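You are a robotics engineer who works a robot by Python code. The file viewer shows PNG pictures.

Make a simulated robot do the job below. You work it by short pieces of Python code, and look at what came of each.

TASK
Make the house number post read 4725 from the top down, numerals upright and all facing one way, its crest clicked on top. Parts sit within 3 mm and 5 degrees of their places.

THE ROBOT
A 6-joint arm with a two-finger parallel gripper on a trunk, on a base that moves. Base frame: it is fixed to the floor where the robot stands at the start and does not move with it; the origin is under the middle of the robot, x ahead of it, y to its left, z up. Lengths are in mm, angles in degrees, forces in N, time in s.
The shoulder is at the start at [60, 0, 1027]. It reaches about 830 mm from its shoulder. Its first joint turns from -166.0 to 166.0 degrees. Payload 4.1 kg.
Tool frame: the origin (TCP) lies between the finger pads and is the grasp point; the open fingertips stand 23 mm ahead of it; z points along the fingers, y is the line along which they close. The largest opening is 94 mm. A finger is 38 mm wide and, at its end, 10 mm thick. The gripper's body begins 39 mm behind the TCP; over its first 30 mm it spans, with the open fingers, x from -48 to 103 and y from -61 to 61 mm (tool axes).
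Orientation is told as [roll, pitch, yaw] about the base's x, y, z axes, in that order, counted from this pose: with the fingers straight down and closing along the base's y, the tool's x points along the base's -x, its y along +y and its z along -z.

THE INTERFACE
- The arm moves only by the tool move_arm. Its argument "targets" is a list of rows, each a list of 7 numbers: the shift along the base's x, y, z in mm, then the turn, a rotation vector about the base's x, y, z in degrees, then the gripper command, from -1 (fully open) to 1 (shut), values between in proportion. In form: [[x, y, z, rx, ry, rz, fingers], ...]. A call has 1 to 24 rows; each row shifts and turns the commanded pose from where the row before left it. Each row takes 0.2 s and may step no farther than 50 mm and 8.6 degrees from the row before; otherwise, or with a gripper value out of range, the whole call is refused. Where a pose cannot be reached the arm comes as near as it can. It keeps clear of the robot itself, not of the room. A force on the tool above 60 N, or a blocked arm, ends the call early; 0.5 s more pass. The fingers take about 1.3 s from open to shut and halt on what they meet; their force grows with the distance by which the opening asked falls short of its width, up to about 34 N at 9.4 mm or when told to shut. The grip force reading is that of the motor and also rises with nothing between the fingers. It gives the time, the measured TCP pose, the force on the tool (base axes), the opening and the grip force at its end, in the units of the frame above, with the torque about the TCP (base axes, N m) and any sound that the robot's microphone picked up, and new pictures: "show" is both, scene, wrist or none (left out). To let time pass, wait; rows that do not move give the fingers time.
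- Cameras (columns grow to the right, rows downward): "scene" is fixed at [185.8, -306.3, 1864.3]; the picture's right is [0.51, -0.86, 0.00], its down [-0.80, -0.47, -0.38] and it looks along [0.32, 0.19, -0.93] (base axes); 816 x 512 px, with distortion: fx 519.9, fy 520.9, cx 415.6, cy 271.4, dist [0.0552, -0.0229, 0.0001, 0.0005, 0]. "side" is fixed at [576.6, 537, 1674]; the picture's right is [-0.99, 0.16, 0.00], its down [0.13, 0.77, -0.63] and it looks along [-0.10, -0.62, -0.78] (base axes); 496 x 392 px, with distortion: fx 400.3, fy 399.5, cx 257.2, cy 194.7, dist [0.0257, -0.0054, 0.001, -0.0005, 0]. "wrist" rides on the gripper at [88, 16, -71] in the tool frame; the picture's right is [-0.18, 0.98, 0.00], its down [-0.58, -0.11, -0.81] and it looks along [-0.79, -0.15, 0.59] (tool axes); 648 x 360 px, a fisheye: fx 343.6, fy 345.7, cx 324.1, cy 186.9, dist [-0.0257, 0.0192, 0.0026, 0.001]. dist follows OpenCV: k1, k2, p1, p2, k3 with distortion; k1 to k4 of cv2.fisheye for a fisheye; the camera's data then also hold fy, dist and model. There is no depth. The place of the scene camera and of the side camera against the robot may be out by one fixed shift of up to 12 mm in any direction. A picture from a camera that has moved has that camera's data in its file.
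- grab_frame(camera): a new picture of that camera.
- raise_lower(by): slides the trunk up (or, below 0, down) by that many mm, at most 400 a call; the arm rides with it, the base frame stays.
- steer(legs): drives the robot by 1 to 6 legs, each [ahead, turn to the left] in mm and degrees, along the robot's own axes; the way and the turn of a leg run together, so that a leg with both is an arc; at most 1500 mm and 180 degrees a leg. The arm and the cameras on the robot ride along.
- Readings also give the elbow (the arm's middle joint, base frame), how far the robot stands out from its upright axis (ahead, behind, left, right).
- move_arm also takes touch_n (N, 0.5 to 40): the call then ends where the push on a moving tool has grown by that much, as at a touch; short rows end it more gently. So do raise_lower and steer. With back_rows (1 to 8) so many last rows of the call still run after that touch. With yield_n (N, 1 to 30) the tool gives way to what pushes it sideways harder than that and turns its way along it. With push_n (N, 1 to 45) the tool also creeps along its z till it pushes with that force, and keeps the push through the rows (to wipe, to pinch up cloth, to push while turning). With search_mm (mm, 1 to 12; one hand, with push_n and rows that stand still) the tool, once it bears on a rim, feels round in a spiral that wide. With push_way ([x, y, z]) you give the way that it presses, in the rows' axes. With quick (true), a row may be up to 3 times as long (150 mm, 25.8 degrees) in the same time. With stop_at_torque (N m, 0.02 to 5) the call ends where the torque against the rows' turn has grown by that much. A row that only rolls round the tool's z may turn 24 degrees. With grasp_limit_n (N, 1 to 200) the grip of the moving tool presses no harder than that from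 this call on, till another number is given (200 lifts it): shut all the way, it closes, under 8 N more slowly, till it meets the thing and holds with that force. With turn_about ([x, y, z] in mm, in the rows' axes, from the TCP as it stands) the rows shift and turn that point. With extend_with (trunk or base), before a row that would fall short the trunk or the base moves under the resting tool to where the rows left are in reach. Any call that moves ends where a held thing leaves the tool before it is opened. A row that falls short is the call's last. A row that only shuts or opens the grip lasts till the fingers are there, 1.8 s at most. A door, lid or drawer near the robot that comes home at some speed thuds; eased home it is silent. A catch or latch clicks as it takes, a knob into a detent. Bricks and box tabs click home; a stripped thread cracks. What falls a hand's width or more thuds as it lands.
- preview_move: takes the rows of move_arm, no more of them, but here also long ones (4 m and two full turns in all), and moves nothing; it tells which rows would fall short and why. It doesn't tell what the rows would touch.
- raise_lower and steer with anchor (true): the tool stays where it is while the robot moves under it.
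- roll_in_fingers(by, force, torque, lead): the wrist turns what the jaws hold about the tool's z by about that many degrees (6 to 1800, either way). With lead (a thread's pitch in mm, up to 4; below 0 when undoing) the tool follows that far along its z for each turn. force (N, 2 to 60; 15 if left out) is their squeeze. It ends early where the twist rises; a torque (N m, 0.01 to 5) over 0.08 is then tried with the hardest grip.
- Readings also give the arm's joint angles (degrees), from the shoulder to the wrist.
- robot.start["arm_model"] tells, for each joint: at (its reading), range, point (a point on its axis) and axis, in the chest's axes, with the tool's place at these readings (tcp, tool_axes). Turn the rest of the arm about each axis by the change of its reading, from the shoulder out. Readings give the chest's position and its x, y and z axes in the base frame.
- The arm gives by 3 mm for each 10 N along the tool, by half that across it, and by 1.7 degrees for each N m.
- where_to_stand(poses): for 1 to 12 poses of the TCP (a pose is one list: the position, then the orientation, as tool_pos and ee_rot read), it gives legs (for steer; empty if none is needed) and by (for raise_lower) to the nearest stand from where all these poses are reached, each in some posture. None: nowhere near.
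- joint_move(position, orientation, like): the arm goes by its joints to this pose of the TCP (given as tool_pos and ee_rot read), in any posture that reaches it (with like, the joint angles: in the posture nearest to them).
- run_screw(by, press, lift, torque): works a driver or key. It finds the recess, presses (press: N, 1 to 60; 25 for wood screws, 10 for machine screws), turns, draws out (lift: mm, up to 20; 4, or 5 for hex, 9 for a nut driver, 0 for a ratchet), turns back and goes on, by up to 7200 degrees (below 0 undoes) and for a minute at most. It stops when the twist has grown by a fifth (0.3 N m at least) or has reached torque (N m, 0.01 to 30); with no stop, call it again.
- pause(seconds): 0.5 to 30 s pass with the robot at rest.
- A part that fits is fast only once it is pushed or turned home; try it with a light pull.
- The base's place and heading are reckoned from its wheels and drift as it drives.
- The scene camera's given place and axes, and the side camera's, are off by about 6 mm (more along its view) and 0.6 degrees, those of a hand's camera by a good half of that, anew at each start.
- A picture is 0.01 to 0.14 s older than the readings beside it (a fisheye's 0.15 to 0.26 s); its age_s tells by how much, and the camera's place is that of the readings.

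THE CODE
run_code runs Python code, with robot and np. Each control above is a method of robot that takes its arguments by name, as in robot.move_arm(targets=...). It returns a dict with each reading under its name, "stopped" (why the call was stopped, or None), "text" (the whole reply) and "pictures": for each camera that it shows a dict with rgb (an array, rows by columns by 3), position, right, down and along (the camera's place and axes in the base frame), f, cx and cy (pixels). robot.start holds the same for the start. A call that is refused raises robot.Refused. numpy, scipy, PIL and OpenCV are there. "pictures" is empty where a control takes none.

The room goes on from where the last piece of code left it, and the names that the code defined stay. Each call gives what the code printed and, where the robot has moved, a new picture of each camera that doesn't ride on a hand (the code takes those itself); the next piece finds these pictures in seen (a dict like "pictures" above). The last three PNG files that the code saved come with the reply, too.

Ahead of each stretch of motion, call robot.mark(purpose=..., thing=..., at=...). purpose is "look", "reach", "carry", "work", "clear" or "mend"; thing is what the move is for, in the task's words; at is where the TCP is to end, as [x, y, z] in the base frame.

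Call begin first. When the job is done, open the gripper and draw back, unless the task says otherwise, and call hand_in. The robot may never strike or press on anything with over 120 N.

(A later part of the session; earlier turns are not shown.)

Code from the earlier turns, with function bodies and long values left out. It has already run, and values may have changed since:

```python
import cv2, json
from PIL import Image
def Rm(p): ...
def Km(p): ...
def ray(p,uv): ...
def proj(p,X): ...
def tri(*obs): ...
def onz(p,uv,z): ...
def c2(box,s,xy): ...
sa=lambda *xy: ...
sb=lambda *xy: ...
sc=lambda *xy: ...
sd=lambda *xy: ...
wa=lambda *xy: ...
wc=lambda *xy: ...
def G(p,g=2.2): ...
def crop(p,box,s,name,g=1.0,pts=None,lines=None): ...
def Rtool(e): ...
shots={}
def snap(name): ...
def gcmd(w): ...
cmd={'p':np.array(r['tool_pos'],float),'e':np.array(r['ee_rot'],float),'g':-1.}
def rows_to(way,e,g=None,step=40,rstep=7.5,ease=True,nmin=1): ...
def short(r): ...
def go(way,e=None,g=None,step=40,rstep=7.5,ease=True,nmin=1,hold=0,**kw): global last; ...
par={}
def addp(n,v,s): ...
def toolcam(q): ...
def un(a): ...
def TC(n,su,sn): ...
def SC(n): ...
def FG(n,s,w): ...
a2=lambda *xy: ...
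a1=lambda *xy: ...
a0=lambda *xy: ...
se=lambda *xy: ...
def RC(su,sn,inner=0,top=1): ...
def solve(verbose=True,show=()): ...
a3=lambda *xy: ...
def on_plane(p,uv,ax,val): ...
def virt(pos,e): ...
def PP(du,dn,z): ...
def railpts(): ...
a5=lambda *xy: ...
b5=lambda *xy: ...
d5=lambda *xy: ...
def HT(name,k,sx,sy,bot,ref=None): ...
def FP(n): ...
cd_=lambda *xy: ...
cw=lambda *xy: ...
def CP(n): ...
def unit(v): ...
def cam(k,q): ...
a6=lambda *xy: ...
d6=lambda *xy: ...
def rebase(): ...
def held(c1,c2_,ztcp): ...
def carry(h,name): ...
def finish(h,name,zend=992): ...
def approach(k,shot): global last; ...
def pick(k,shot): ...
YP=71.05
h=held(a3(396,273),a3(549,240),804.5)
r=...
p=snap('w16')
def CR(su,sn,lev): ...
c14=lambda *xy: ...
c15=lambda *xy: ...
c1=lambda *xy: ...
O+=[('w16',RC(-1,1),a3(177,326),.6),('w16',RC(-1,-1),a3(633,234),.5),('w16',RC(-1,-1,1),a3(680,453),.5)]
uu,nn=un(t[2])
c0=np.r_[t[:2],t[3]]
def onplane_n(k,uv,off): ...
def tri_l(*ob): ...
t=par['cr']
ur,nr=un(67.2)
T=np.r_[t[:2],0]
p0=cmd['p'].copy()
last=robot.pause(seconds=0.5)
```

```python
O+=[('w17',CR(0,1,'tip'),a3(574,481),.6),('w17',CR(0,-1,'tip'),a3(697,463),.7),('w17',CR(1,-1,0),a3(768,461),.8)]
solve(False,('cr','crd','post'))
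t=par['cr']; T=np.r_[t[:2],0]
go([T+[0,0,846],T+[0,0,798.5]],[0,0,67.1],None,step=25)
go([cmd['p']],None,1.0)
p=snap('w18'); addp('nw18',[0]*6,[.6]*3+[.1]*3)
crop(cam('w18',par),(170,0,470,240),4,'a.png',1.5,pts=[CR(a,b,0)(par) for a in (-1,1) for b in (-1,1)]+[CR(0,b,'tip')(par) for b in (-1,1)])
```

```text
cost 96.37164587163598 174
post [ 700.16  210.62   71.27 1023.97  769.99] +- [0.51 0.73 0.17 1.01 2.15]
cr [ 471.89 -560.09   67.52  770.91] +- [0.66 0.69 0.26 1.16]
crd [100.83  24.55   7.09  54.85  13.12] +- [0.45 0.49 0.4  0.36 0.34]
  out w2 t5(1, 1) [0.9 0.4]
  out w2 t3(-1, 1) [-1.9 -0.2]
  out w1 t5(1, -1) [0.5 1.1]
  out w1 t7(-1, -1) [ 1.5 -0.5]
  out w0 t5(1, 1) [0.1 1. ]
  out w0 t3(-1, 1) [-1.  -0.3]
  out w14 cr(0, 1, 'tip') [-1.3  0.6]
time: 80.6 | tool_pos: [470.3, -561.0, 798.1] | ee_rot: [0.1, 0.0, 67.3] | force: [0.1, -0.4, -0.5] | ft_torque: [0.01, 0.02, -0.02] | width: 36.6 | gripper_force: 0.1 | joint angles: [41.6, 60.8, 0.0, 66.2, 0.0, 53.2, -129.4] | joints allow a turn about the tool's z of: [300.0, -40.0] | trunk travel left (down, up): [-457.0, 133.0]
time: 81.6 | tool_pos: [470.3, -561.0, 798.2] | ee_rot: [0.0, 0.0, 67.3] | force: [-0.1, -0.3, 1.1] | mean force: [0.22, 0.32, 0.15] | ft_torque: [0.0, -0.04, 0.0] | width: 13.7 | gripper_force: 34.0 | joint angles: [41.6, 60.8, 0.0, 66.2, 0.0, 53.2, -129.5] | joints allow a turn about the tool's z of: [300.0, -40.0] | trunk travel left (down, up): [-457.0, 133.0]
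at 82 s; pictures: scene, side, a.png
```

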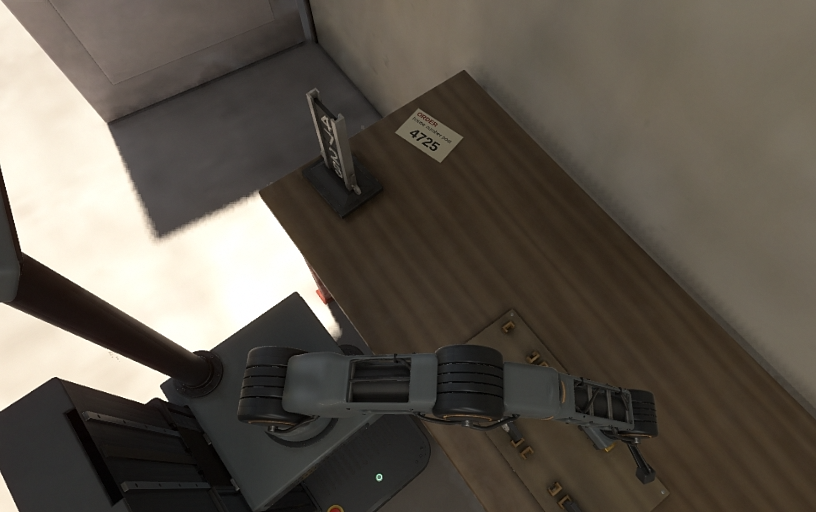

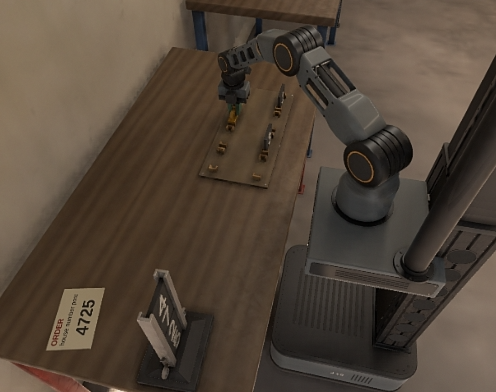

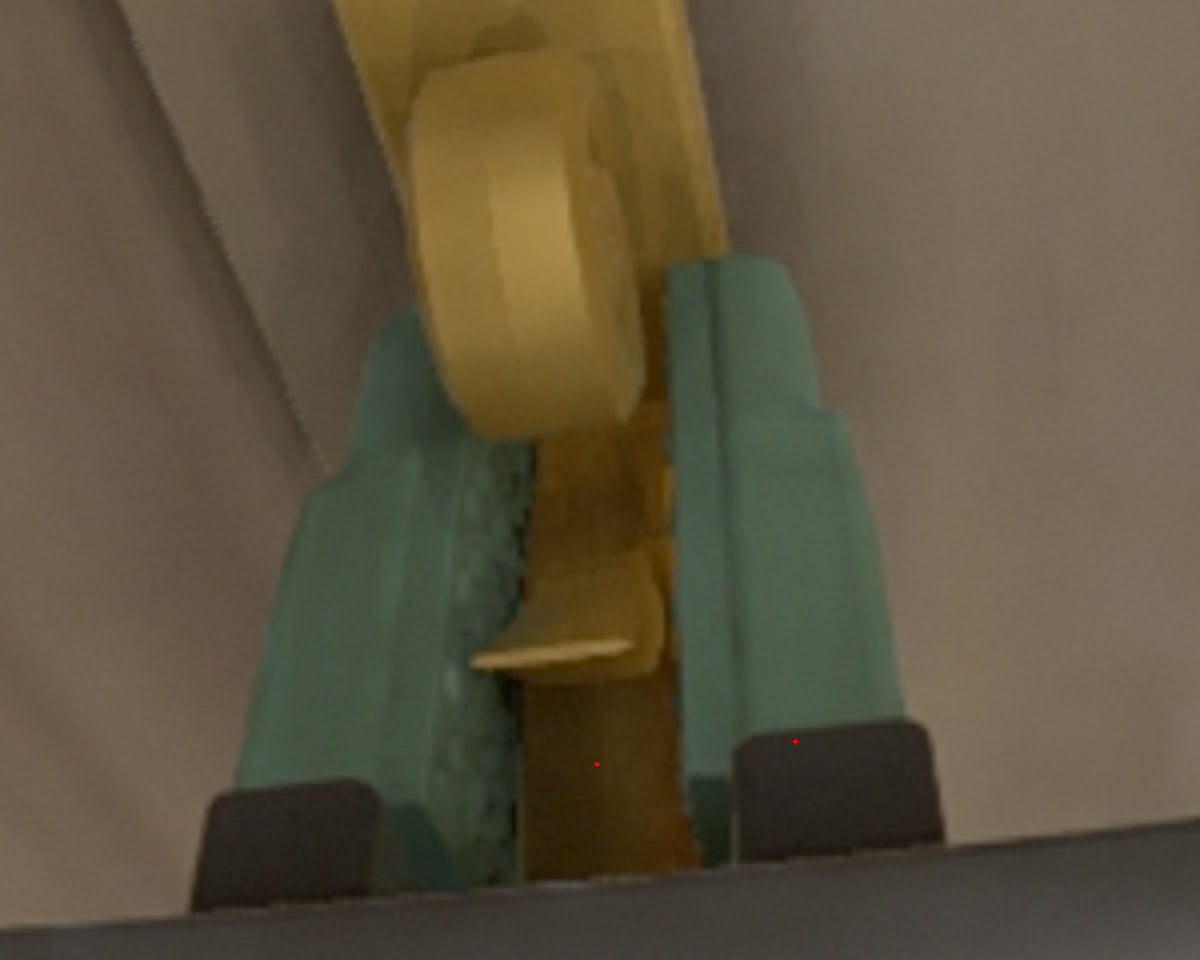

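```python
tc=toolcam(par)
print('side leaf tip',on_plane(tc,a3(470,664),2,798.2-816),on_plane(tc,a3(636,645),2,798.2-816))
print('bar edges',on_plane(tc,a3(334,0),2,27.3),on_plane(tc,a3(400,195),2,27.3),on_plane(tc,a3(672,10),2,27.3),on_plane(tc,a3(715,240),2,27.3))
C=np.r_[par['post'][:2],0]; u,n=un(par['post'][2])
du,dn=-1.0,0.3
robot.mark(purpose='carry',thing='crest',at=PP(du,dn,1058).tolist())
p0=cmd['p'].copy()
go([p0+[0,0,120],PP(-330,-30,1070),PP(-120,dn,1112),PP(du,dn,1106),PP(du,dn,1084)],[0,0,YP],step=42)
r=go([PP(du,dn,1054)],step=3,ease=False,touch_n=5)
p=snap('w19'); crop(p,(170,0,470,240),4,'a.png',1.5)
crop(robot.grab_frame(camera='side')['pictures']['side'],(100,235,210,365),8,'c.png',1.5)
crop(robot.grab_frame(camera='scene')['pictures']['scene'],(285,55,385,165),9,'b.png',1.5)
```

```text
side leaf tip [ 19.79233736  -5.37123138 -17.8       ] [ 19.64314261   5.12113496 -17.8       ]
bar edges [ 46.86587325 -12.94145429  27.3       ] [ 28.22715897 -12.94199164  27.3       ] [40.40268152 11.94713292 27.3       ] [18.55057627 11.99175433 27.3       ]
time: 87.0 | tool_pos: [700.1, 208.6, 1082.5] | ee_rot: [-0.1, 0.1, 71.2] | force: [-0.3, 0.5, -1.1] | ft_torque: [-0.01, 0.01, 0.0] | width: 13.7 | gripper_force: 33.9 | joint angles: [-47.9, 38.6, 0.0, 55.6, -0.1, 85.8, -43.9] | joints allow a turn about the tool's z of: [210.0, -120.0] | trunk travel left (down, up): [-457.0, 133.0]
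time: 89.6 | tool_pos: [700.4, 208.8, 1058.3] | ee_rot: [0.0, -0.2, 71.2] | force: [-2.4, 1.0, -0.2] | ft_torque: [0.06, 0.0, 0.02] | width: 13.7 | gripper_force: 34.1 | joint angles: [-47.8, 38.5, 0.0, 59.9, 0.1, 81.5, -44.0] | joints allow a turn about the tool's z of: [210.0, -120.0] | trunk travel left (down, up): [-457.0, 133.0] | heard: snap | stopped in row 10: the force on the tool changed by as much as was asked; the commanded pose now lies on the row's line, as far along as the tool got
at 90 s; pictures: scene, side, a.png, c.png, b.png
```

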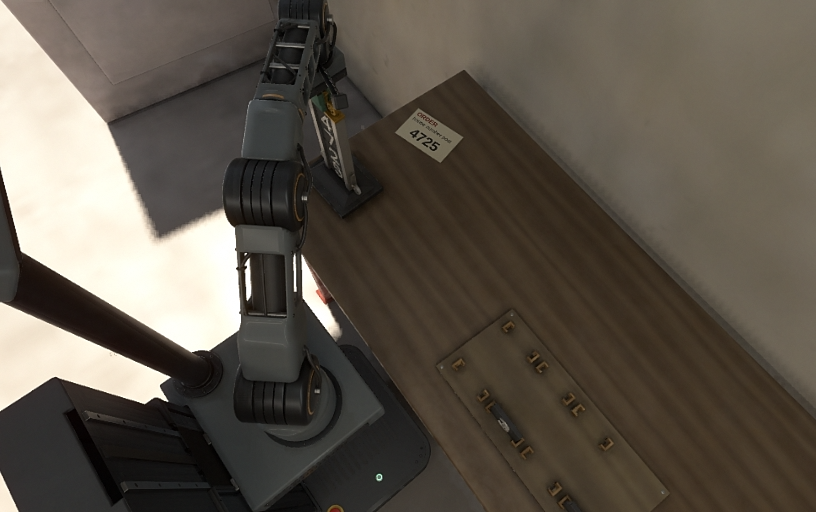

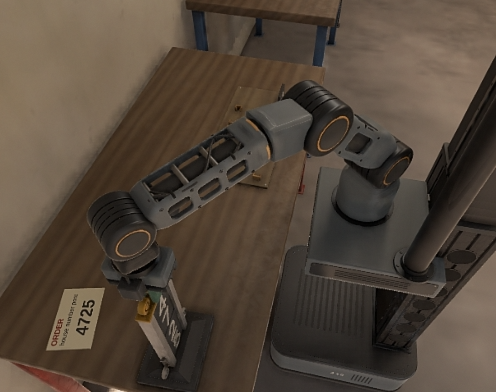

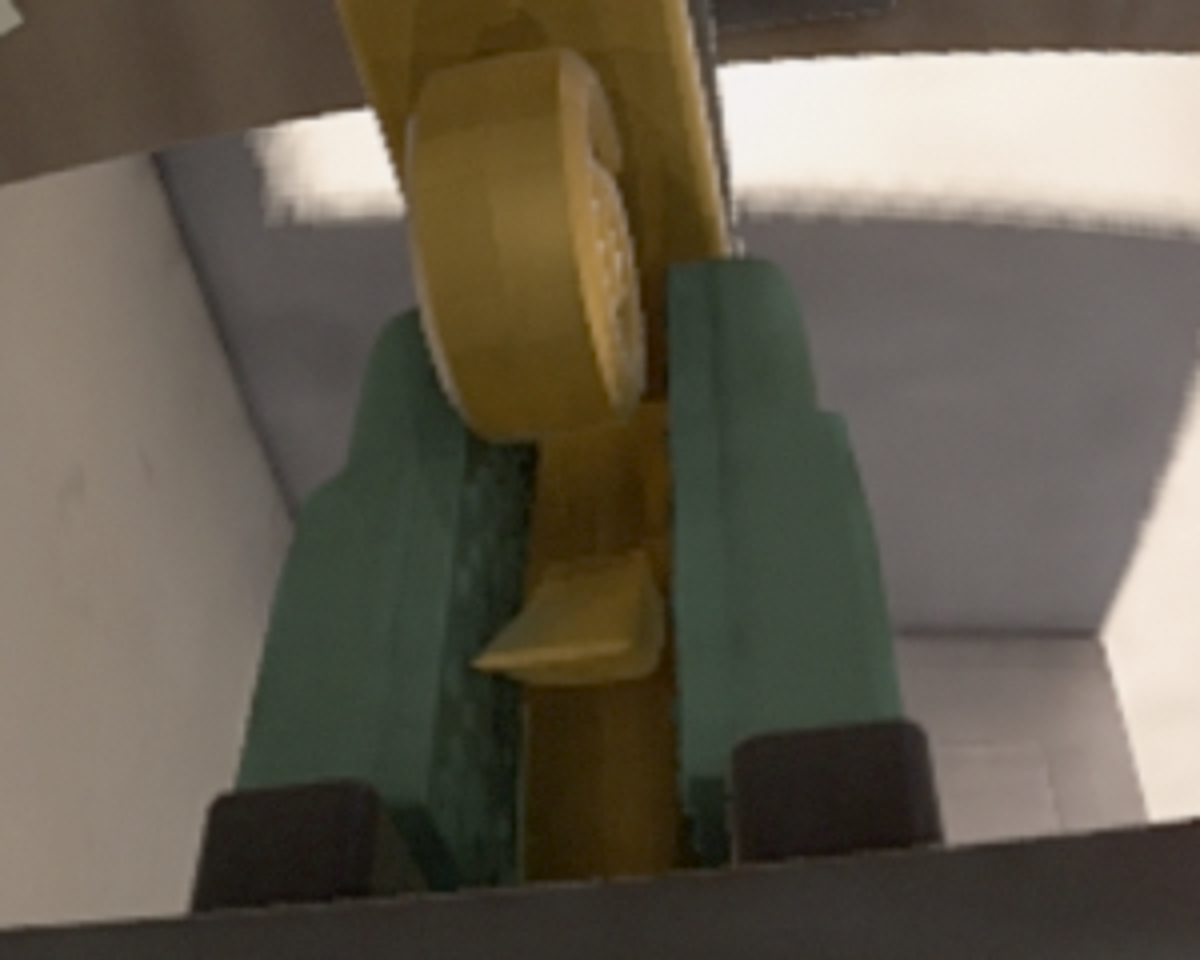

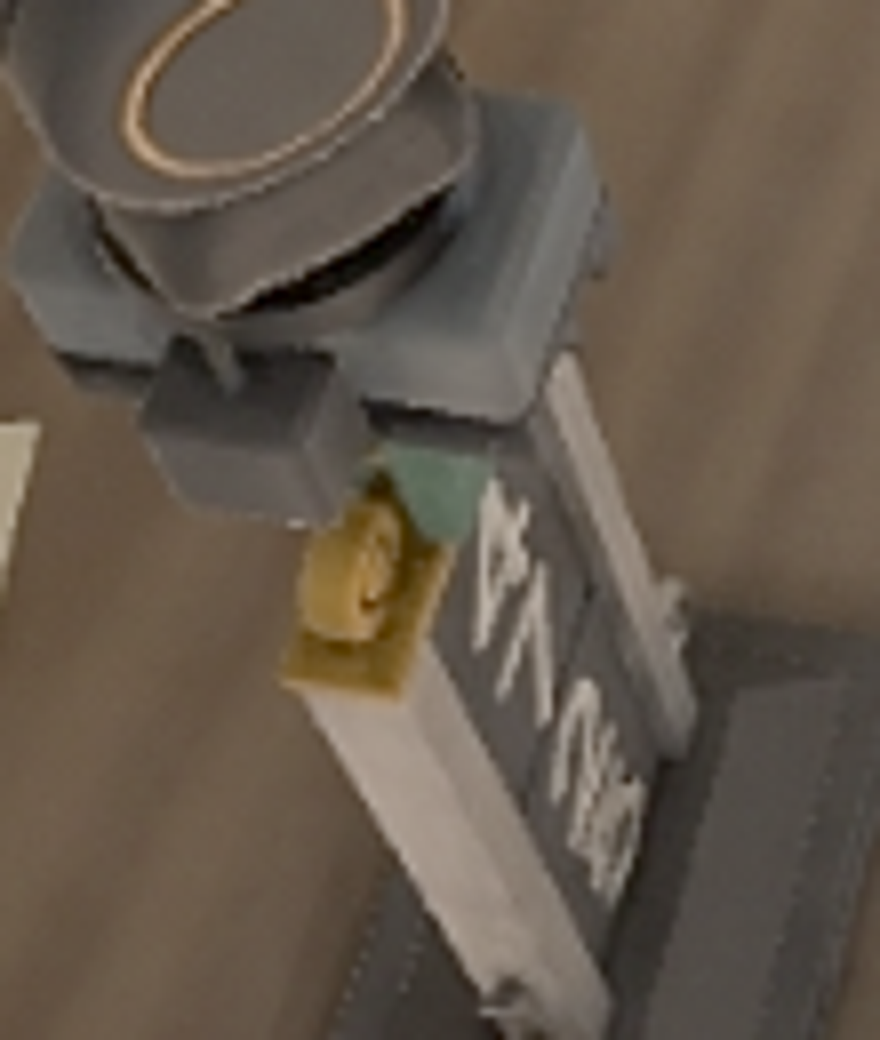

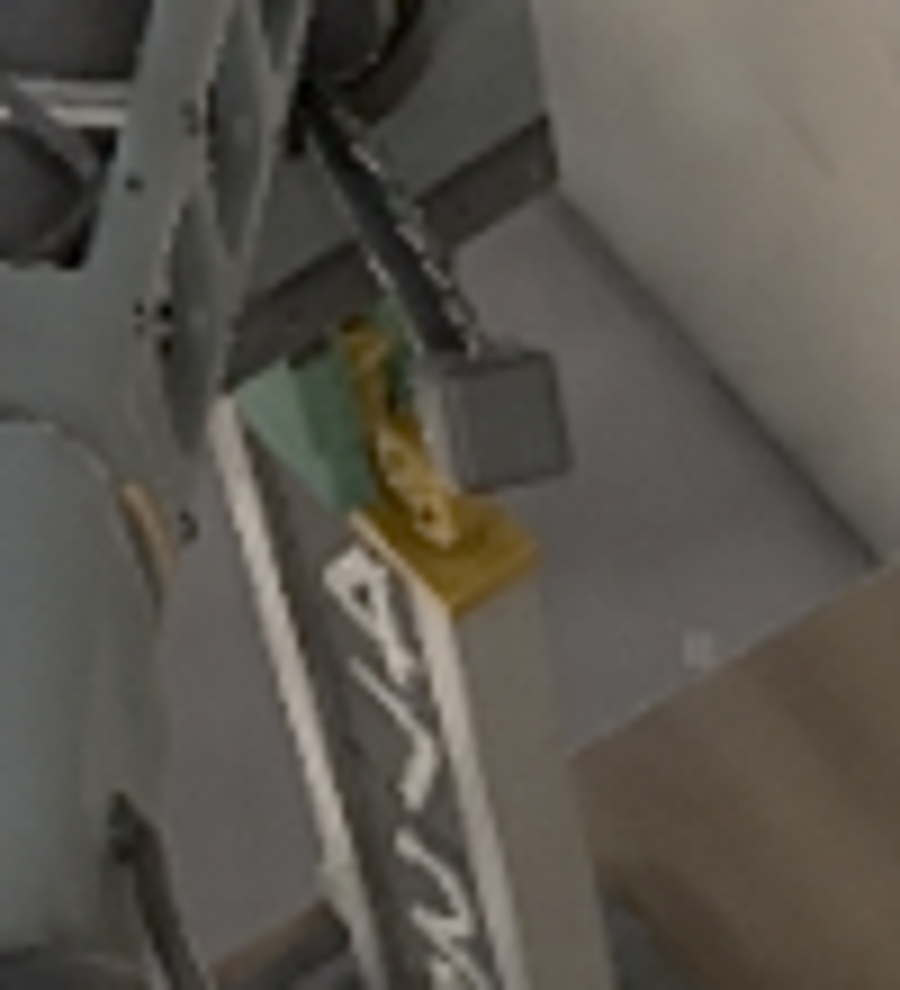

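```python
robot.mark(purpose='work',thing='crest',at=[700.4,208.8,1058])
r=robot.move_arm(targets=[[0,0,-1.5,0,0,0,1]]*2+[[0,0,0,0,0,0,1]]*2); last=r; print(short(r))
```

```text
time: 90.4 | tool_pos: [700.4, 208.8, 1058.3] | ee_rot: [0.0, -0.2, 71.2] | force: [-2.1, 1.6, 2.9] | mean force: [-1.62, 1.7, 3.61] | ft_torque: [0.15, -0.03, -0.01] | width: 13.7 | gripper_force: 34.6 | joint angles: [-47.8, 38.6, 0.0, 59.9, 0.1, 81.5, -44.0] | joints allow a turn about the tool's z of: [210.0, -120.0] | trunk travel left (down, up): [-457.0, 133.0]
at 90 s; pictures: scene, side
```

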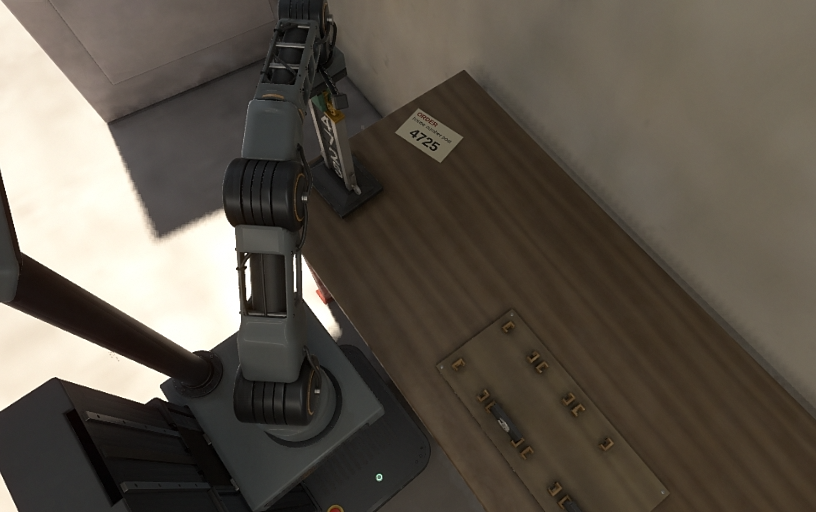

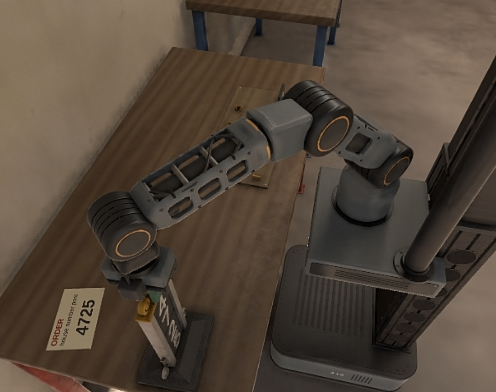

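```python
r=robot.move_arm(targets=[[0,0,-1.4,0,0,0,1]]*2+[[0,0,0,0,0,0,1]]*2); last=r; print(short(r))
r=robot.move_arm(targets=[[0,0,2.2,0,0,0,1]]*4+[[0,0,0,0,0,0,1]]*2); last=r; print(short(r))
```

```text
time: 91.3 | tool_pos: [700.4, 208.8, 1058.3] | ee_rot: [0.0, -0.2, 71.2] | force: [-0.9, 3.1, 6.6] | mean force: [-1.17, 2.12, 7.59] | ft_torque: [0.05, 0.13, -0.01] | width: 13.7 | gripper_force: 33.5 | joint angles: [-47.8, 38.6, 0.0, 59.8, 0.1, 81.5, -44.0] | joints allow a turn about the tool's z of: [210.0, -120.0] | trunk travel left (down, up): [-457.0, 133.0]
time: 92.6 | tool_pos: [700.4, 208.8, 1058.3] | ee_rot: [0.0, -0.2, 71.2] | force: [-4.2, -0.3, -8.1] | mean force: [-3.73, 0.77, -7.95] | ft_torque: [0.2, -0.13, 0.0] | width: 13.7 | gripper_force: 33.8 | joint angles: [-47.8, 38.5, 0.0, 60.0, 0.1, 81.5, -44.0] | joints allow a turn about the tool's z of: [210.0, -120.0] | trunk travel left (down, up): [-457.0, 133.0]
at 93 s; pictures: scene, side
```

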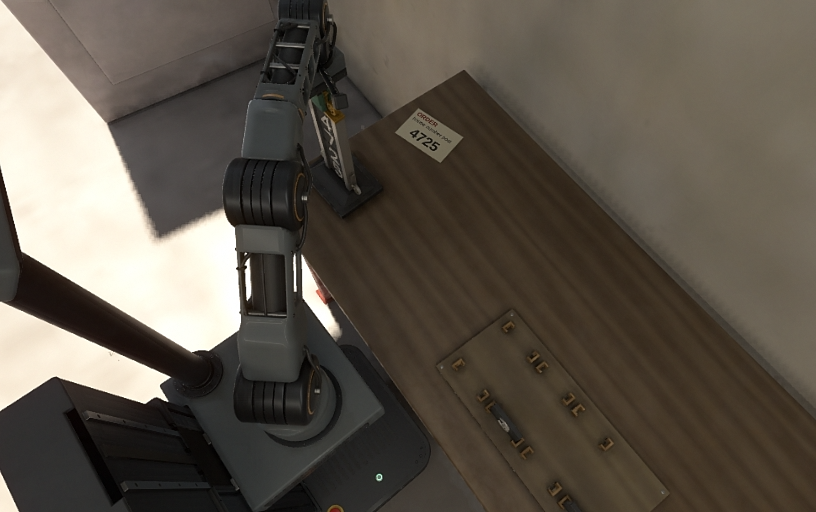

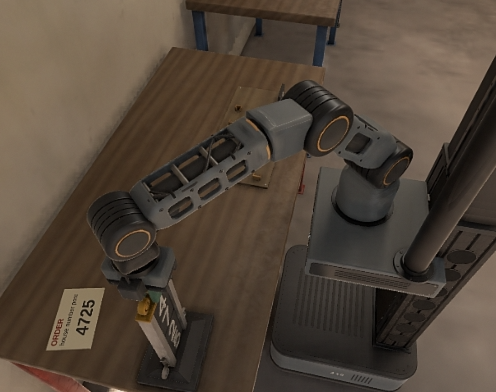

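```python
robot.mark(purpose='clear',thing='crest',at=PP(-60,-150,1135).tolist())
r=robot.move_arm(targets=[[0,0,-2.8,0,0,0,1],[0,0,0,0,0,0,gcmd(45)]]); last=r; print(short(r))
cmd['p']=np.array(r['tool_pos'],float); cmd['g']=gcmd(45)
p0=cmd['p'].copy()
go([p0+[0,0,95],PP(-25,-60,1148),PP(-60,-150,1135)],None,-1.0,step=35)
last=robot.pause(seconds=0.5)
p=snap('w20'); addp('nw20',[0]*6,[.6]*3+[.1]*3)
crop(p,(0,0,648,360),2,'a.png',1.3)
crop(robot.grab_frame(camera='side')['pictures']['side'],(110,250,240,392),8,'c.png',1.5)
crop(robot.grab_frame(camera='scene')['pictures']['scene'],(285,60,405,225),7,'b.png',1.5)
```

```text
time: 93.5 | tool_pos: [700.5, 209.2, 1058.6] | ee_rot: [0.0, -0.2, 71.2] | force: [-0.3, 0.4, -0.3] | ft_torque: [0.0, -0.04, -0.02] | width: 44.6 | gripper_force: 0.1 | joint angles: [-47.7, 38.6, 0.0, 59.7, 0.0, 81.7, -44.1] | joints allow a turn about the tool's z of: [210.0, -120.0] | trunk travel left (down, up): [-457.0, 133.0]
time: 95.6 | tool_pos: [537.5, 200.8, 1135.4] | ee_rot: [-0.2, -0.2, 71.2] | force: [-0.3, 0.1, 0.9] | ft_torque: [0.0, 0.0, 0.0] | width: 94.1 | gripper_force: 0.0 | joint angles: [-57.0, 8.1, 0.0, 91.2, -0.1, 80.4, -34.8] | joints allow a turn about the tool's z of: [200.0, -130.0] | trunk travel left (down, up): [-457.0, 133.0]
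at 96 s; pictures: scene, side, a.png, c.png, b.png
```

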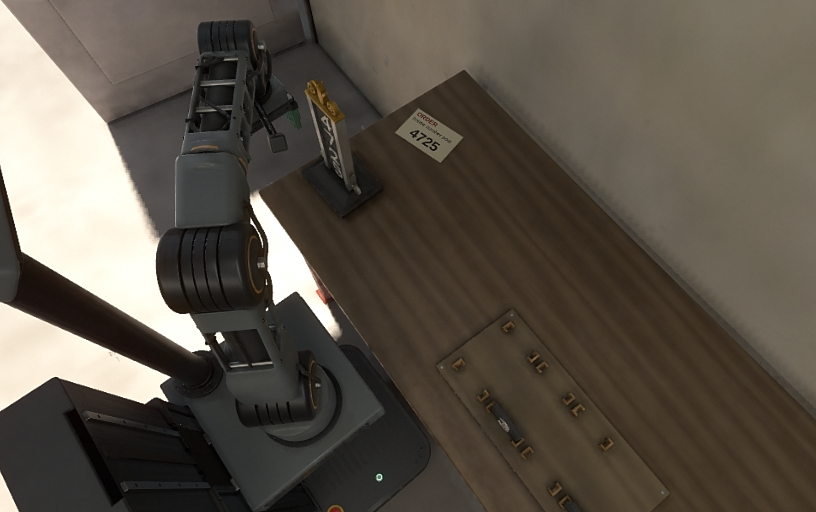

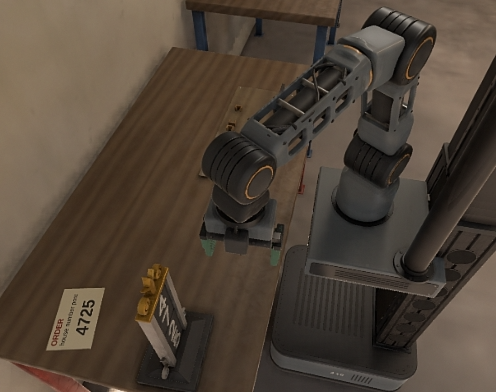

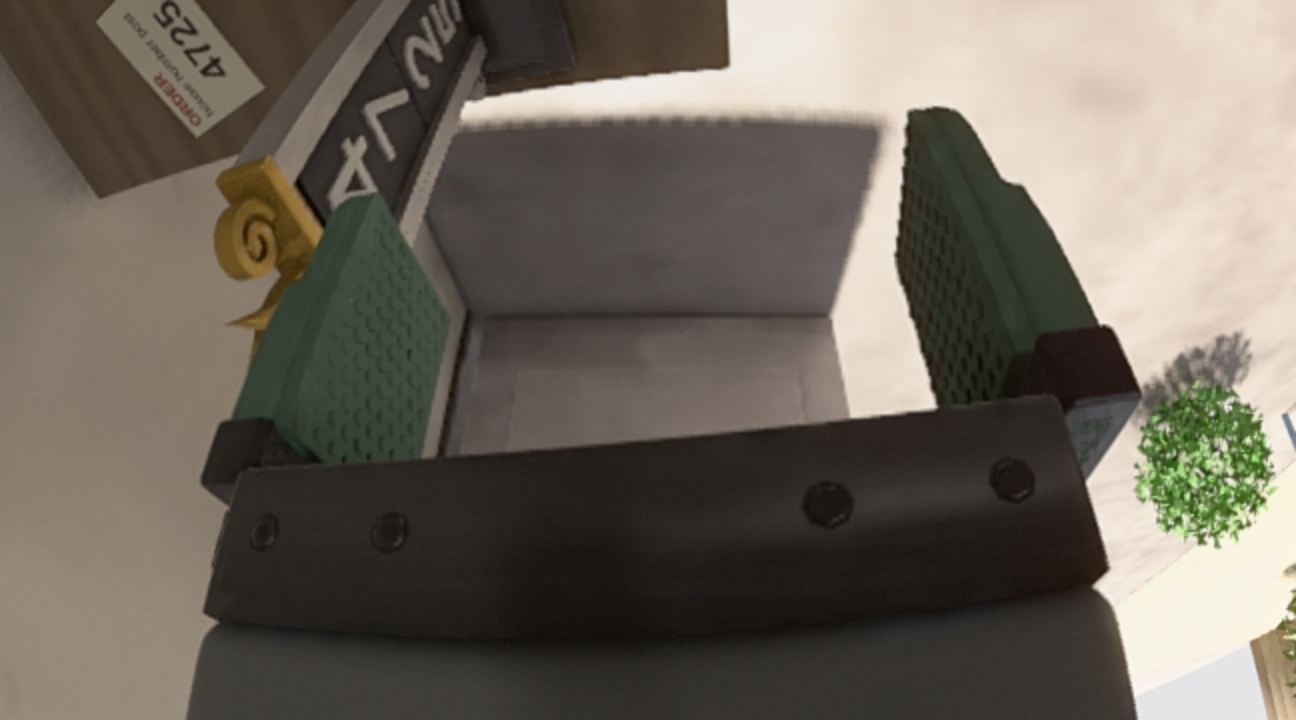

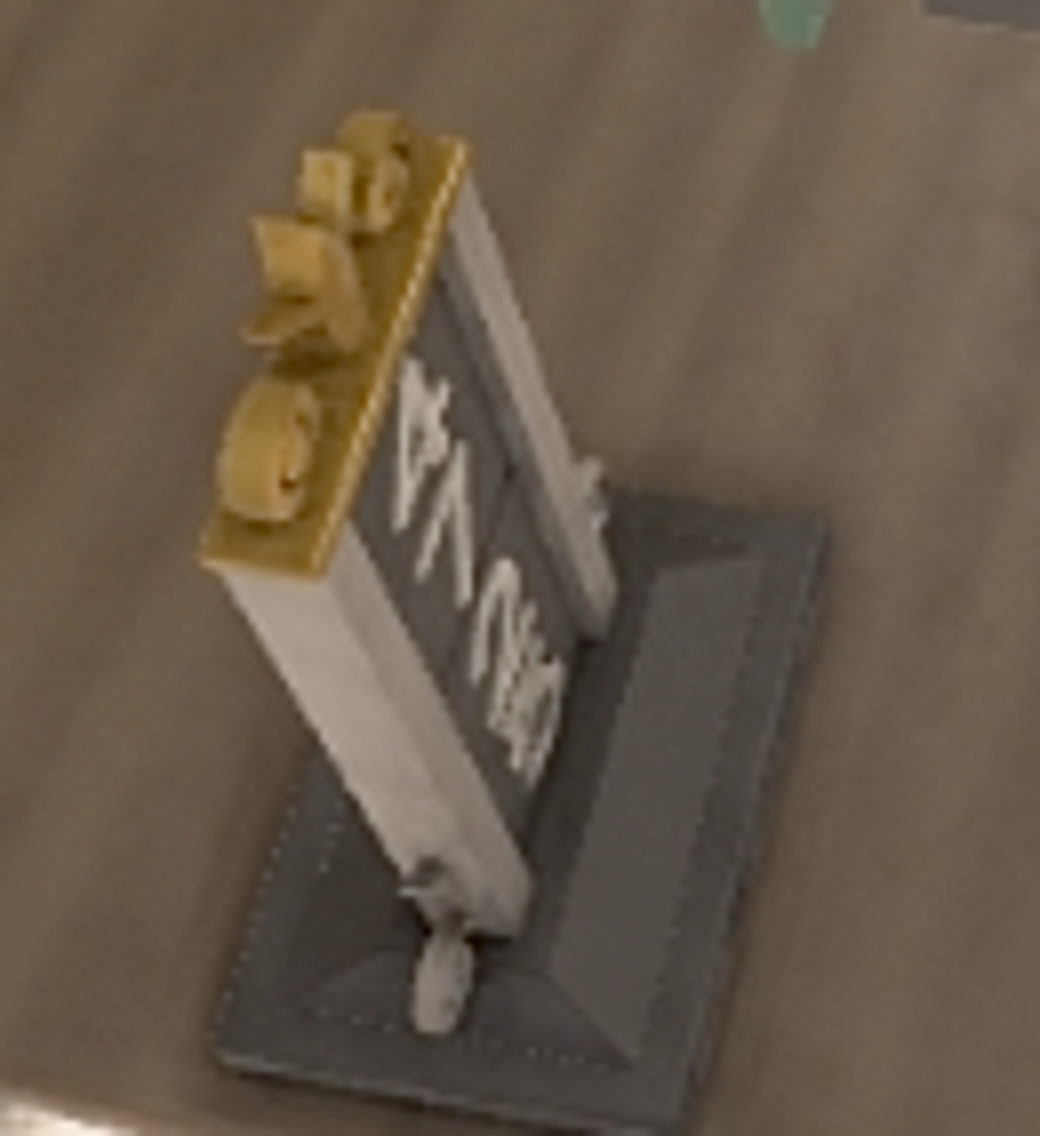

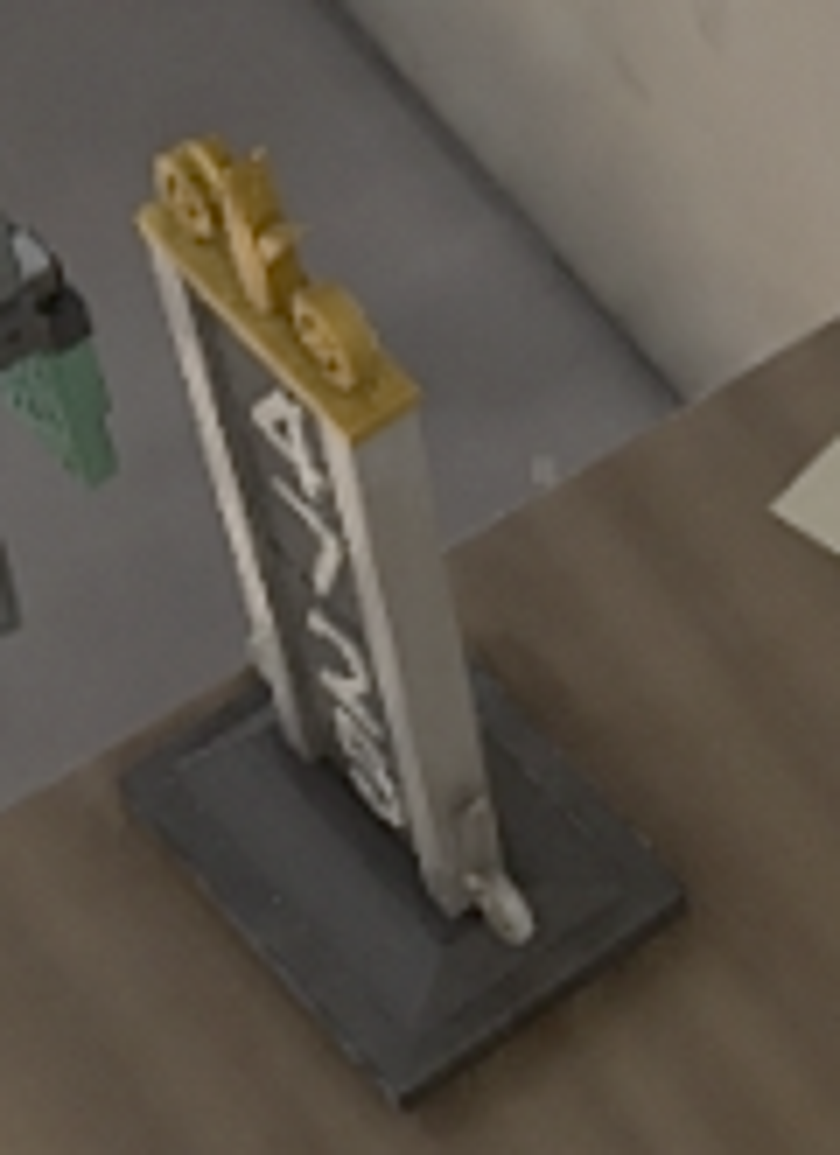

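```python
shots['S9']=robot.grab_frame(camera='scene')['pictures']['scene']; shots['D9']=robot.grab_frame(camera='side')['pictures']['side']
ims=[]
for k in ['w20','S9','D9']:
    p=cam(k,par); U,Z=np.meshgrid(np.arange(65,-65,-1/3),np.arange(1095,755,-1/3))
    X=C+U.ravel()[:,None]*u-7*n+Z.ravel()[:,None]*np.array([0,0,1.])
    uv=proj(p,X).reshape(U.shape+(2,)).astype(np.float32)
    im=cv2.remap(G(p,1.5),uv[...,0],uv[...,1],cv2.INTER_CUBIC)
    for z in 770+60*np.arange(5): im[int((1095-z)*3),:25]=(255,0,0); im[int((1095-z)*3),-25:]=(255,0,0)
    ims.append(im)
Image.fromarray(np.hstack(ims)).save('a.png')
s9=lambda *xy:c2((285,60),7,xy)
for nm,a,b in [('near front',s9(353,436),sd(468,142)),('far front',s9(136,213),sd(320,562))]:
    X,e=tri((cam('S9',par),a),(cam('D9',par),b)); d=X-C; print(nm,round(d@u,1),round(d@n,1),round(X[2]-par['post'][3],1),e)
```

```text
near front -50.9 -11.6 7.2 [array([-0.2,  0.2]), array([-0.3, -0.1])]
far front 48.7 -13.1 10.0 [array([-0.,  0.]), array([0., 0.])]
at 96 s; pictures: a.png
```

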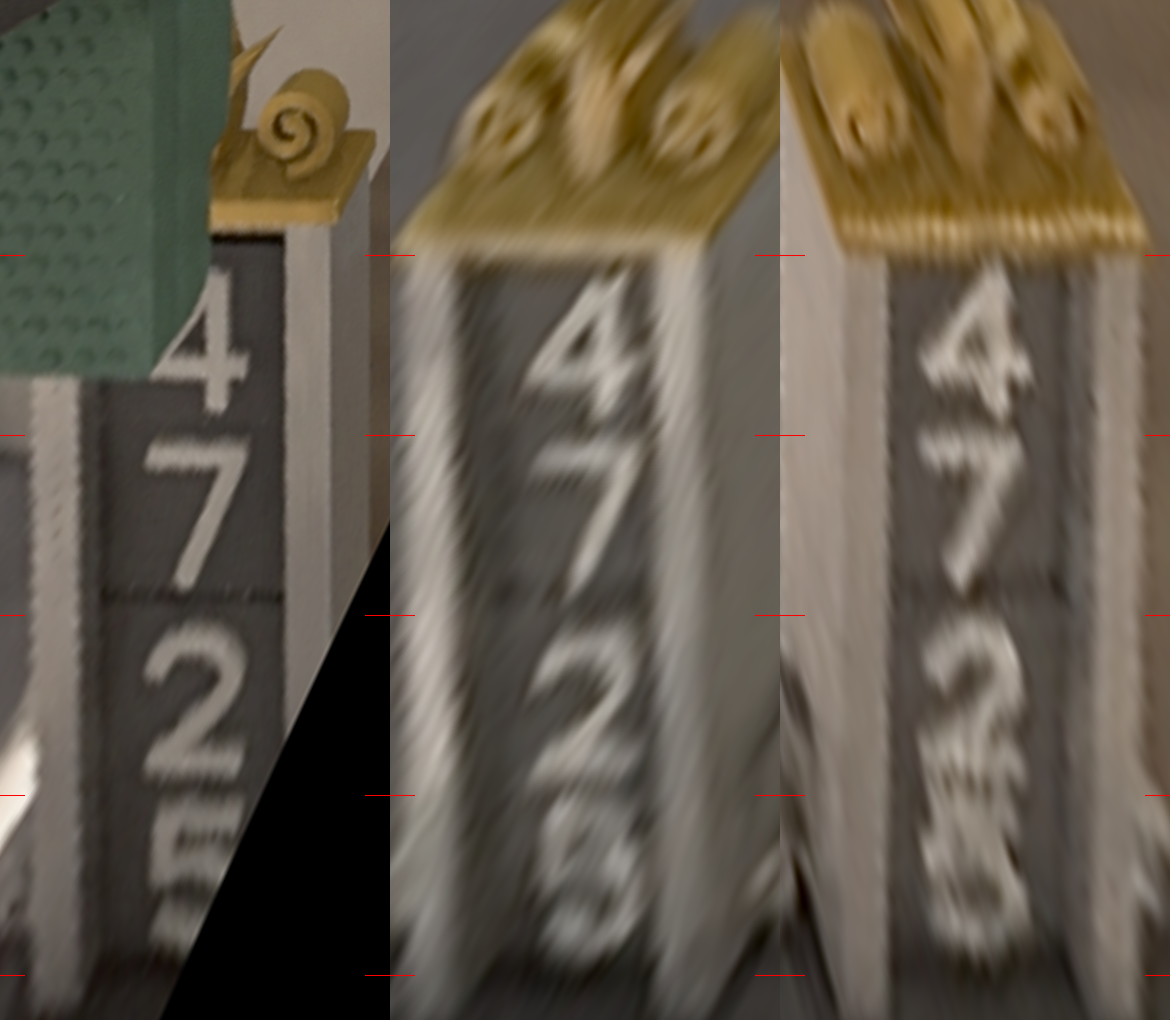

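Request:
hand_in()

```text
Handed in.
```

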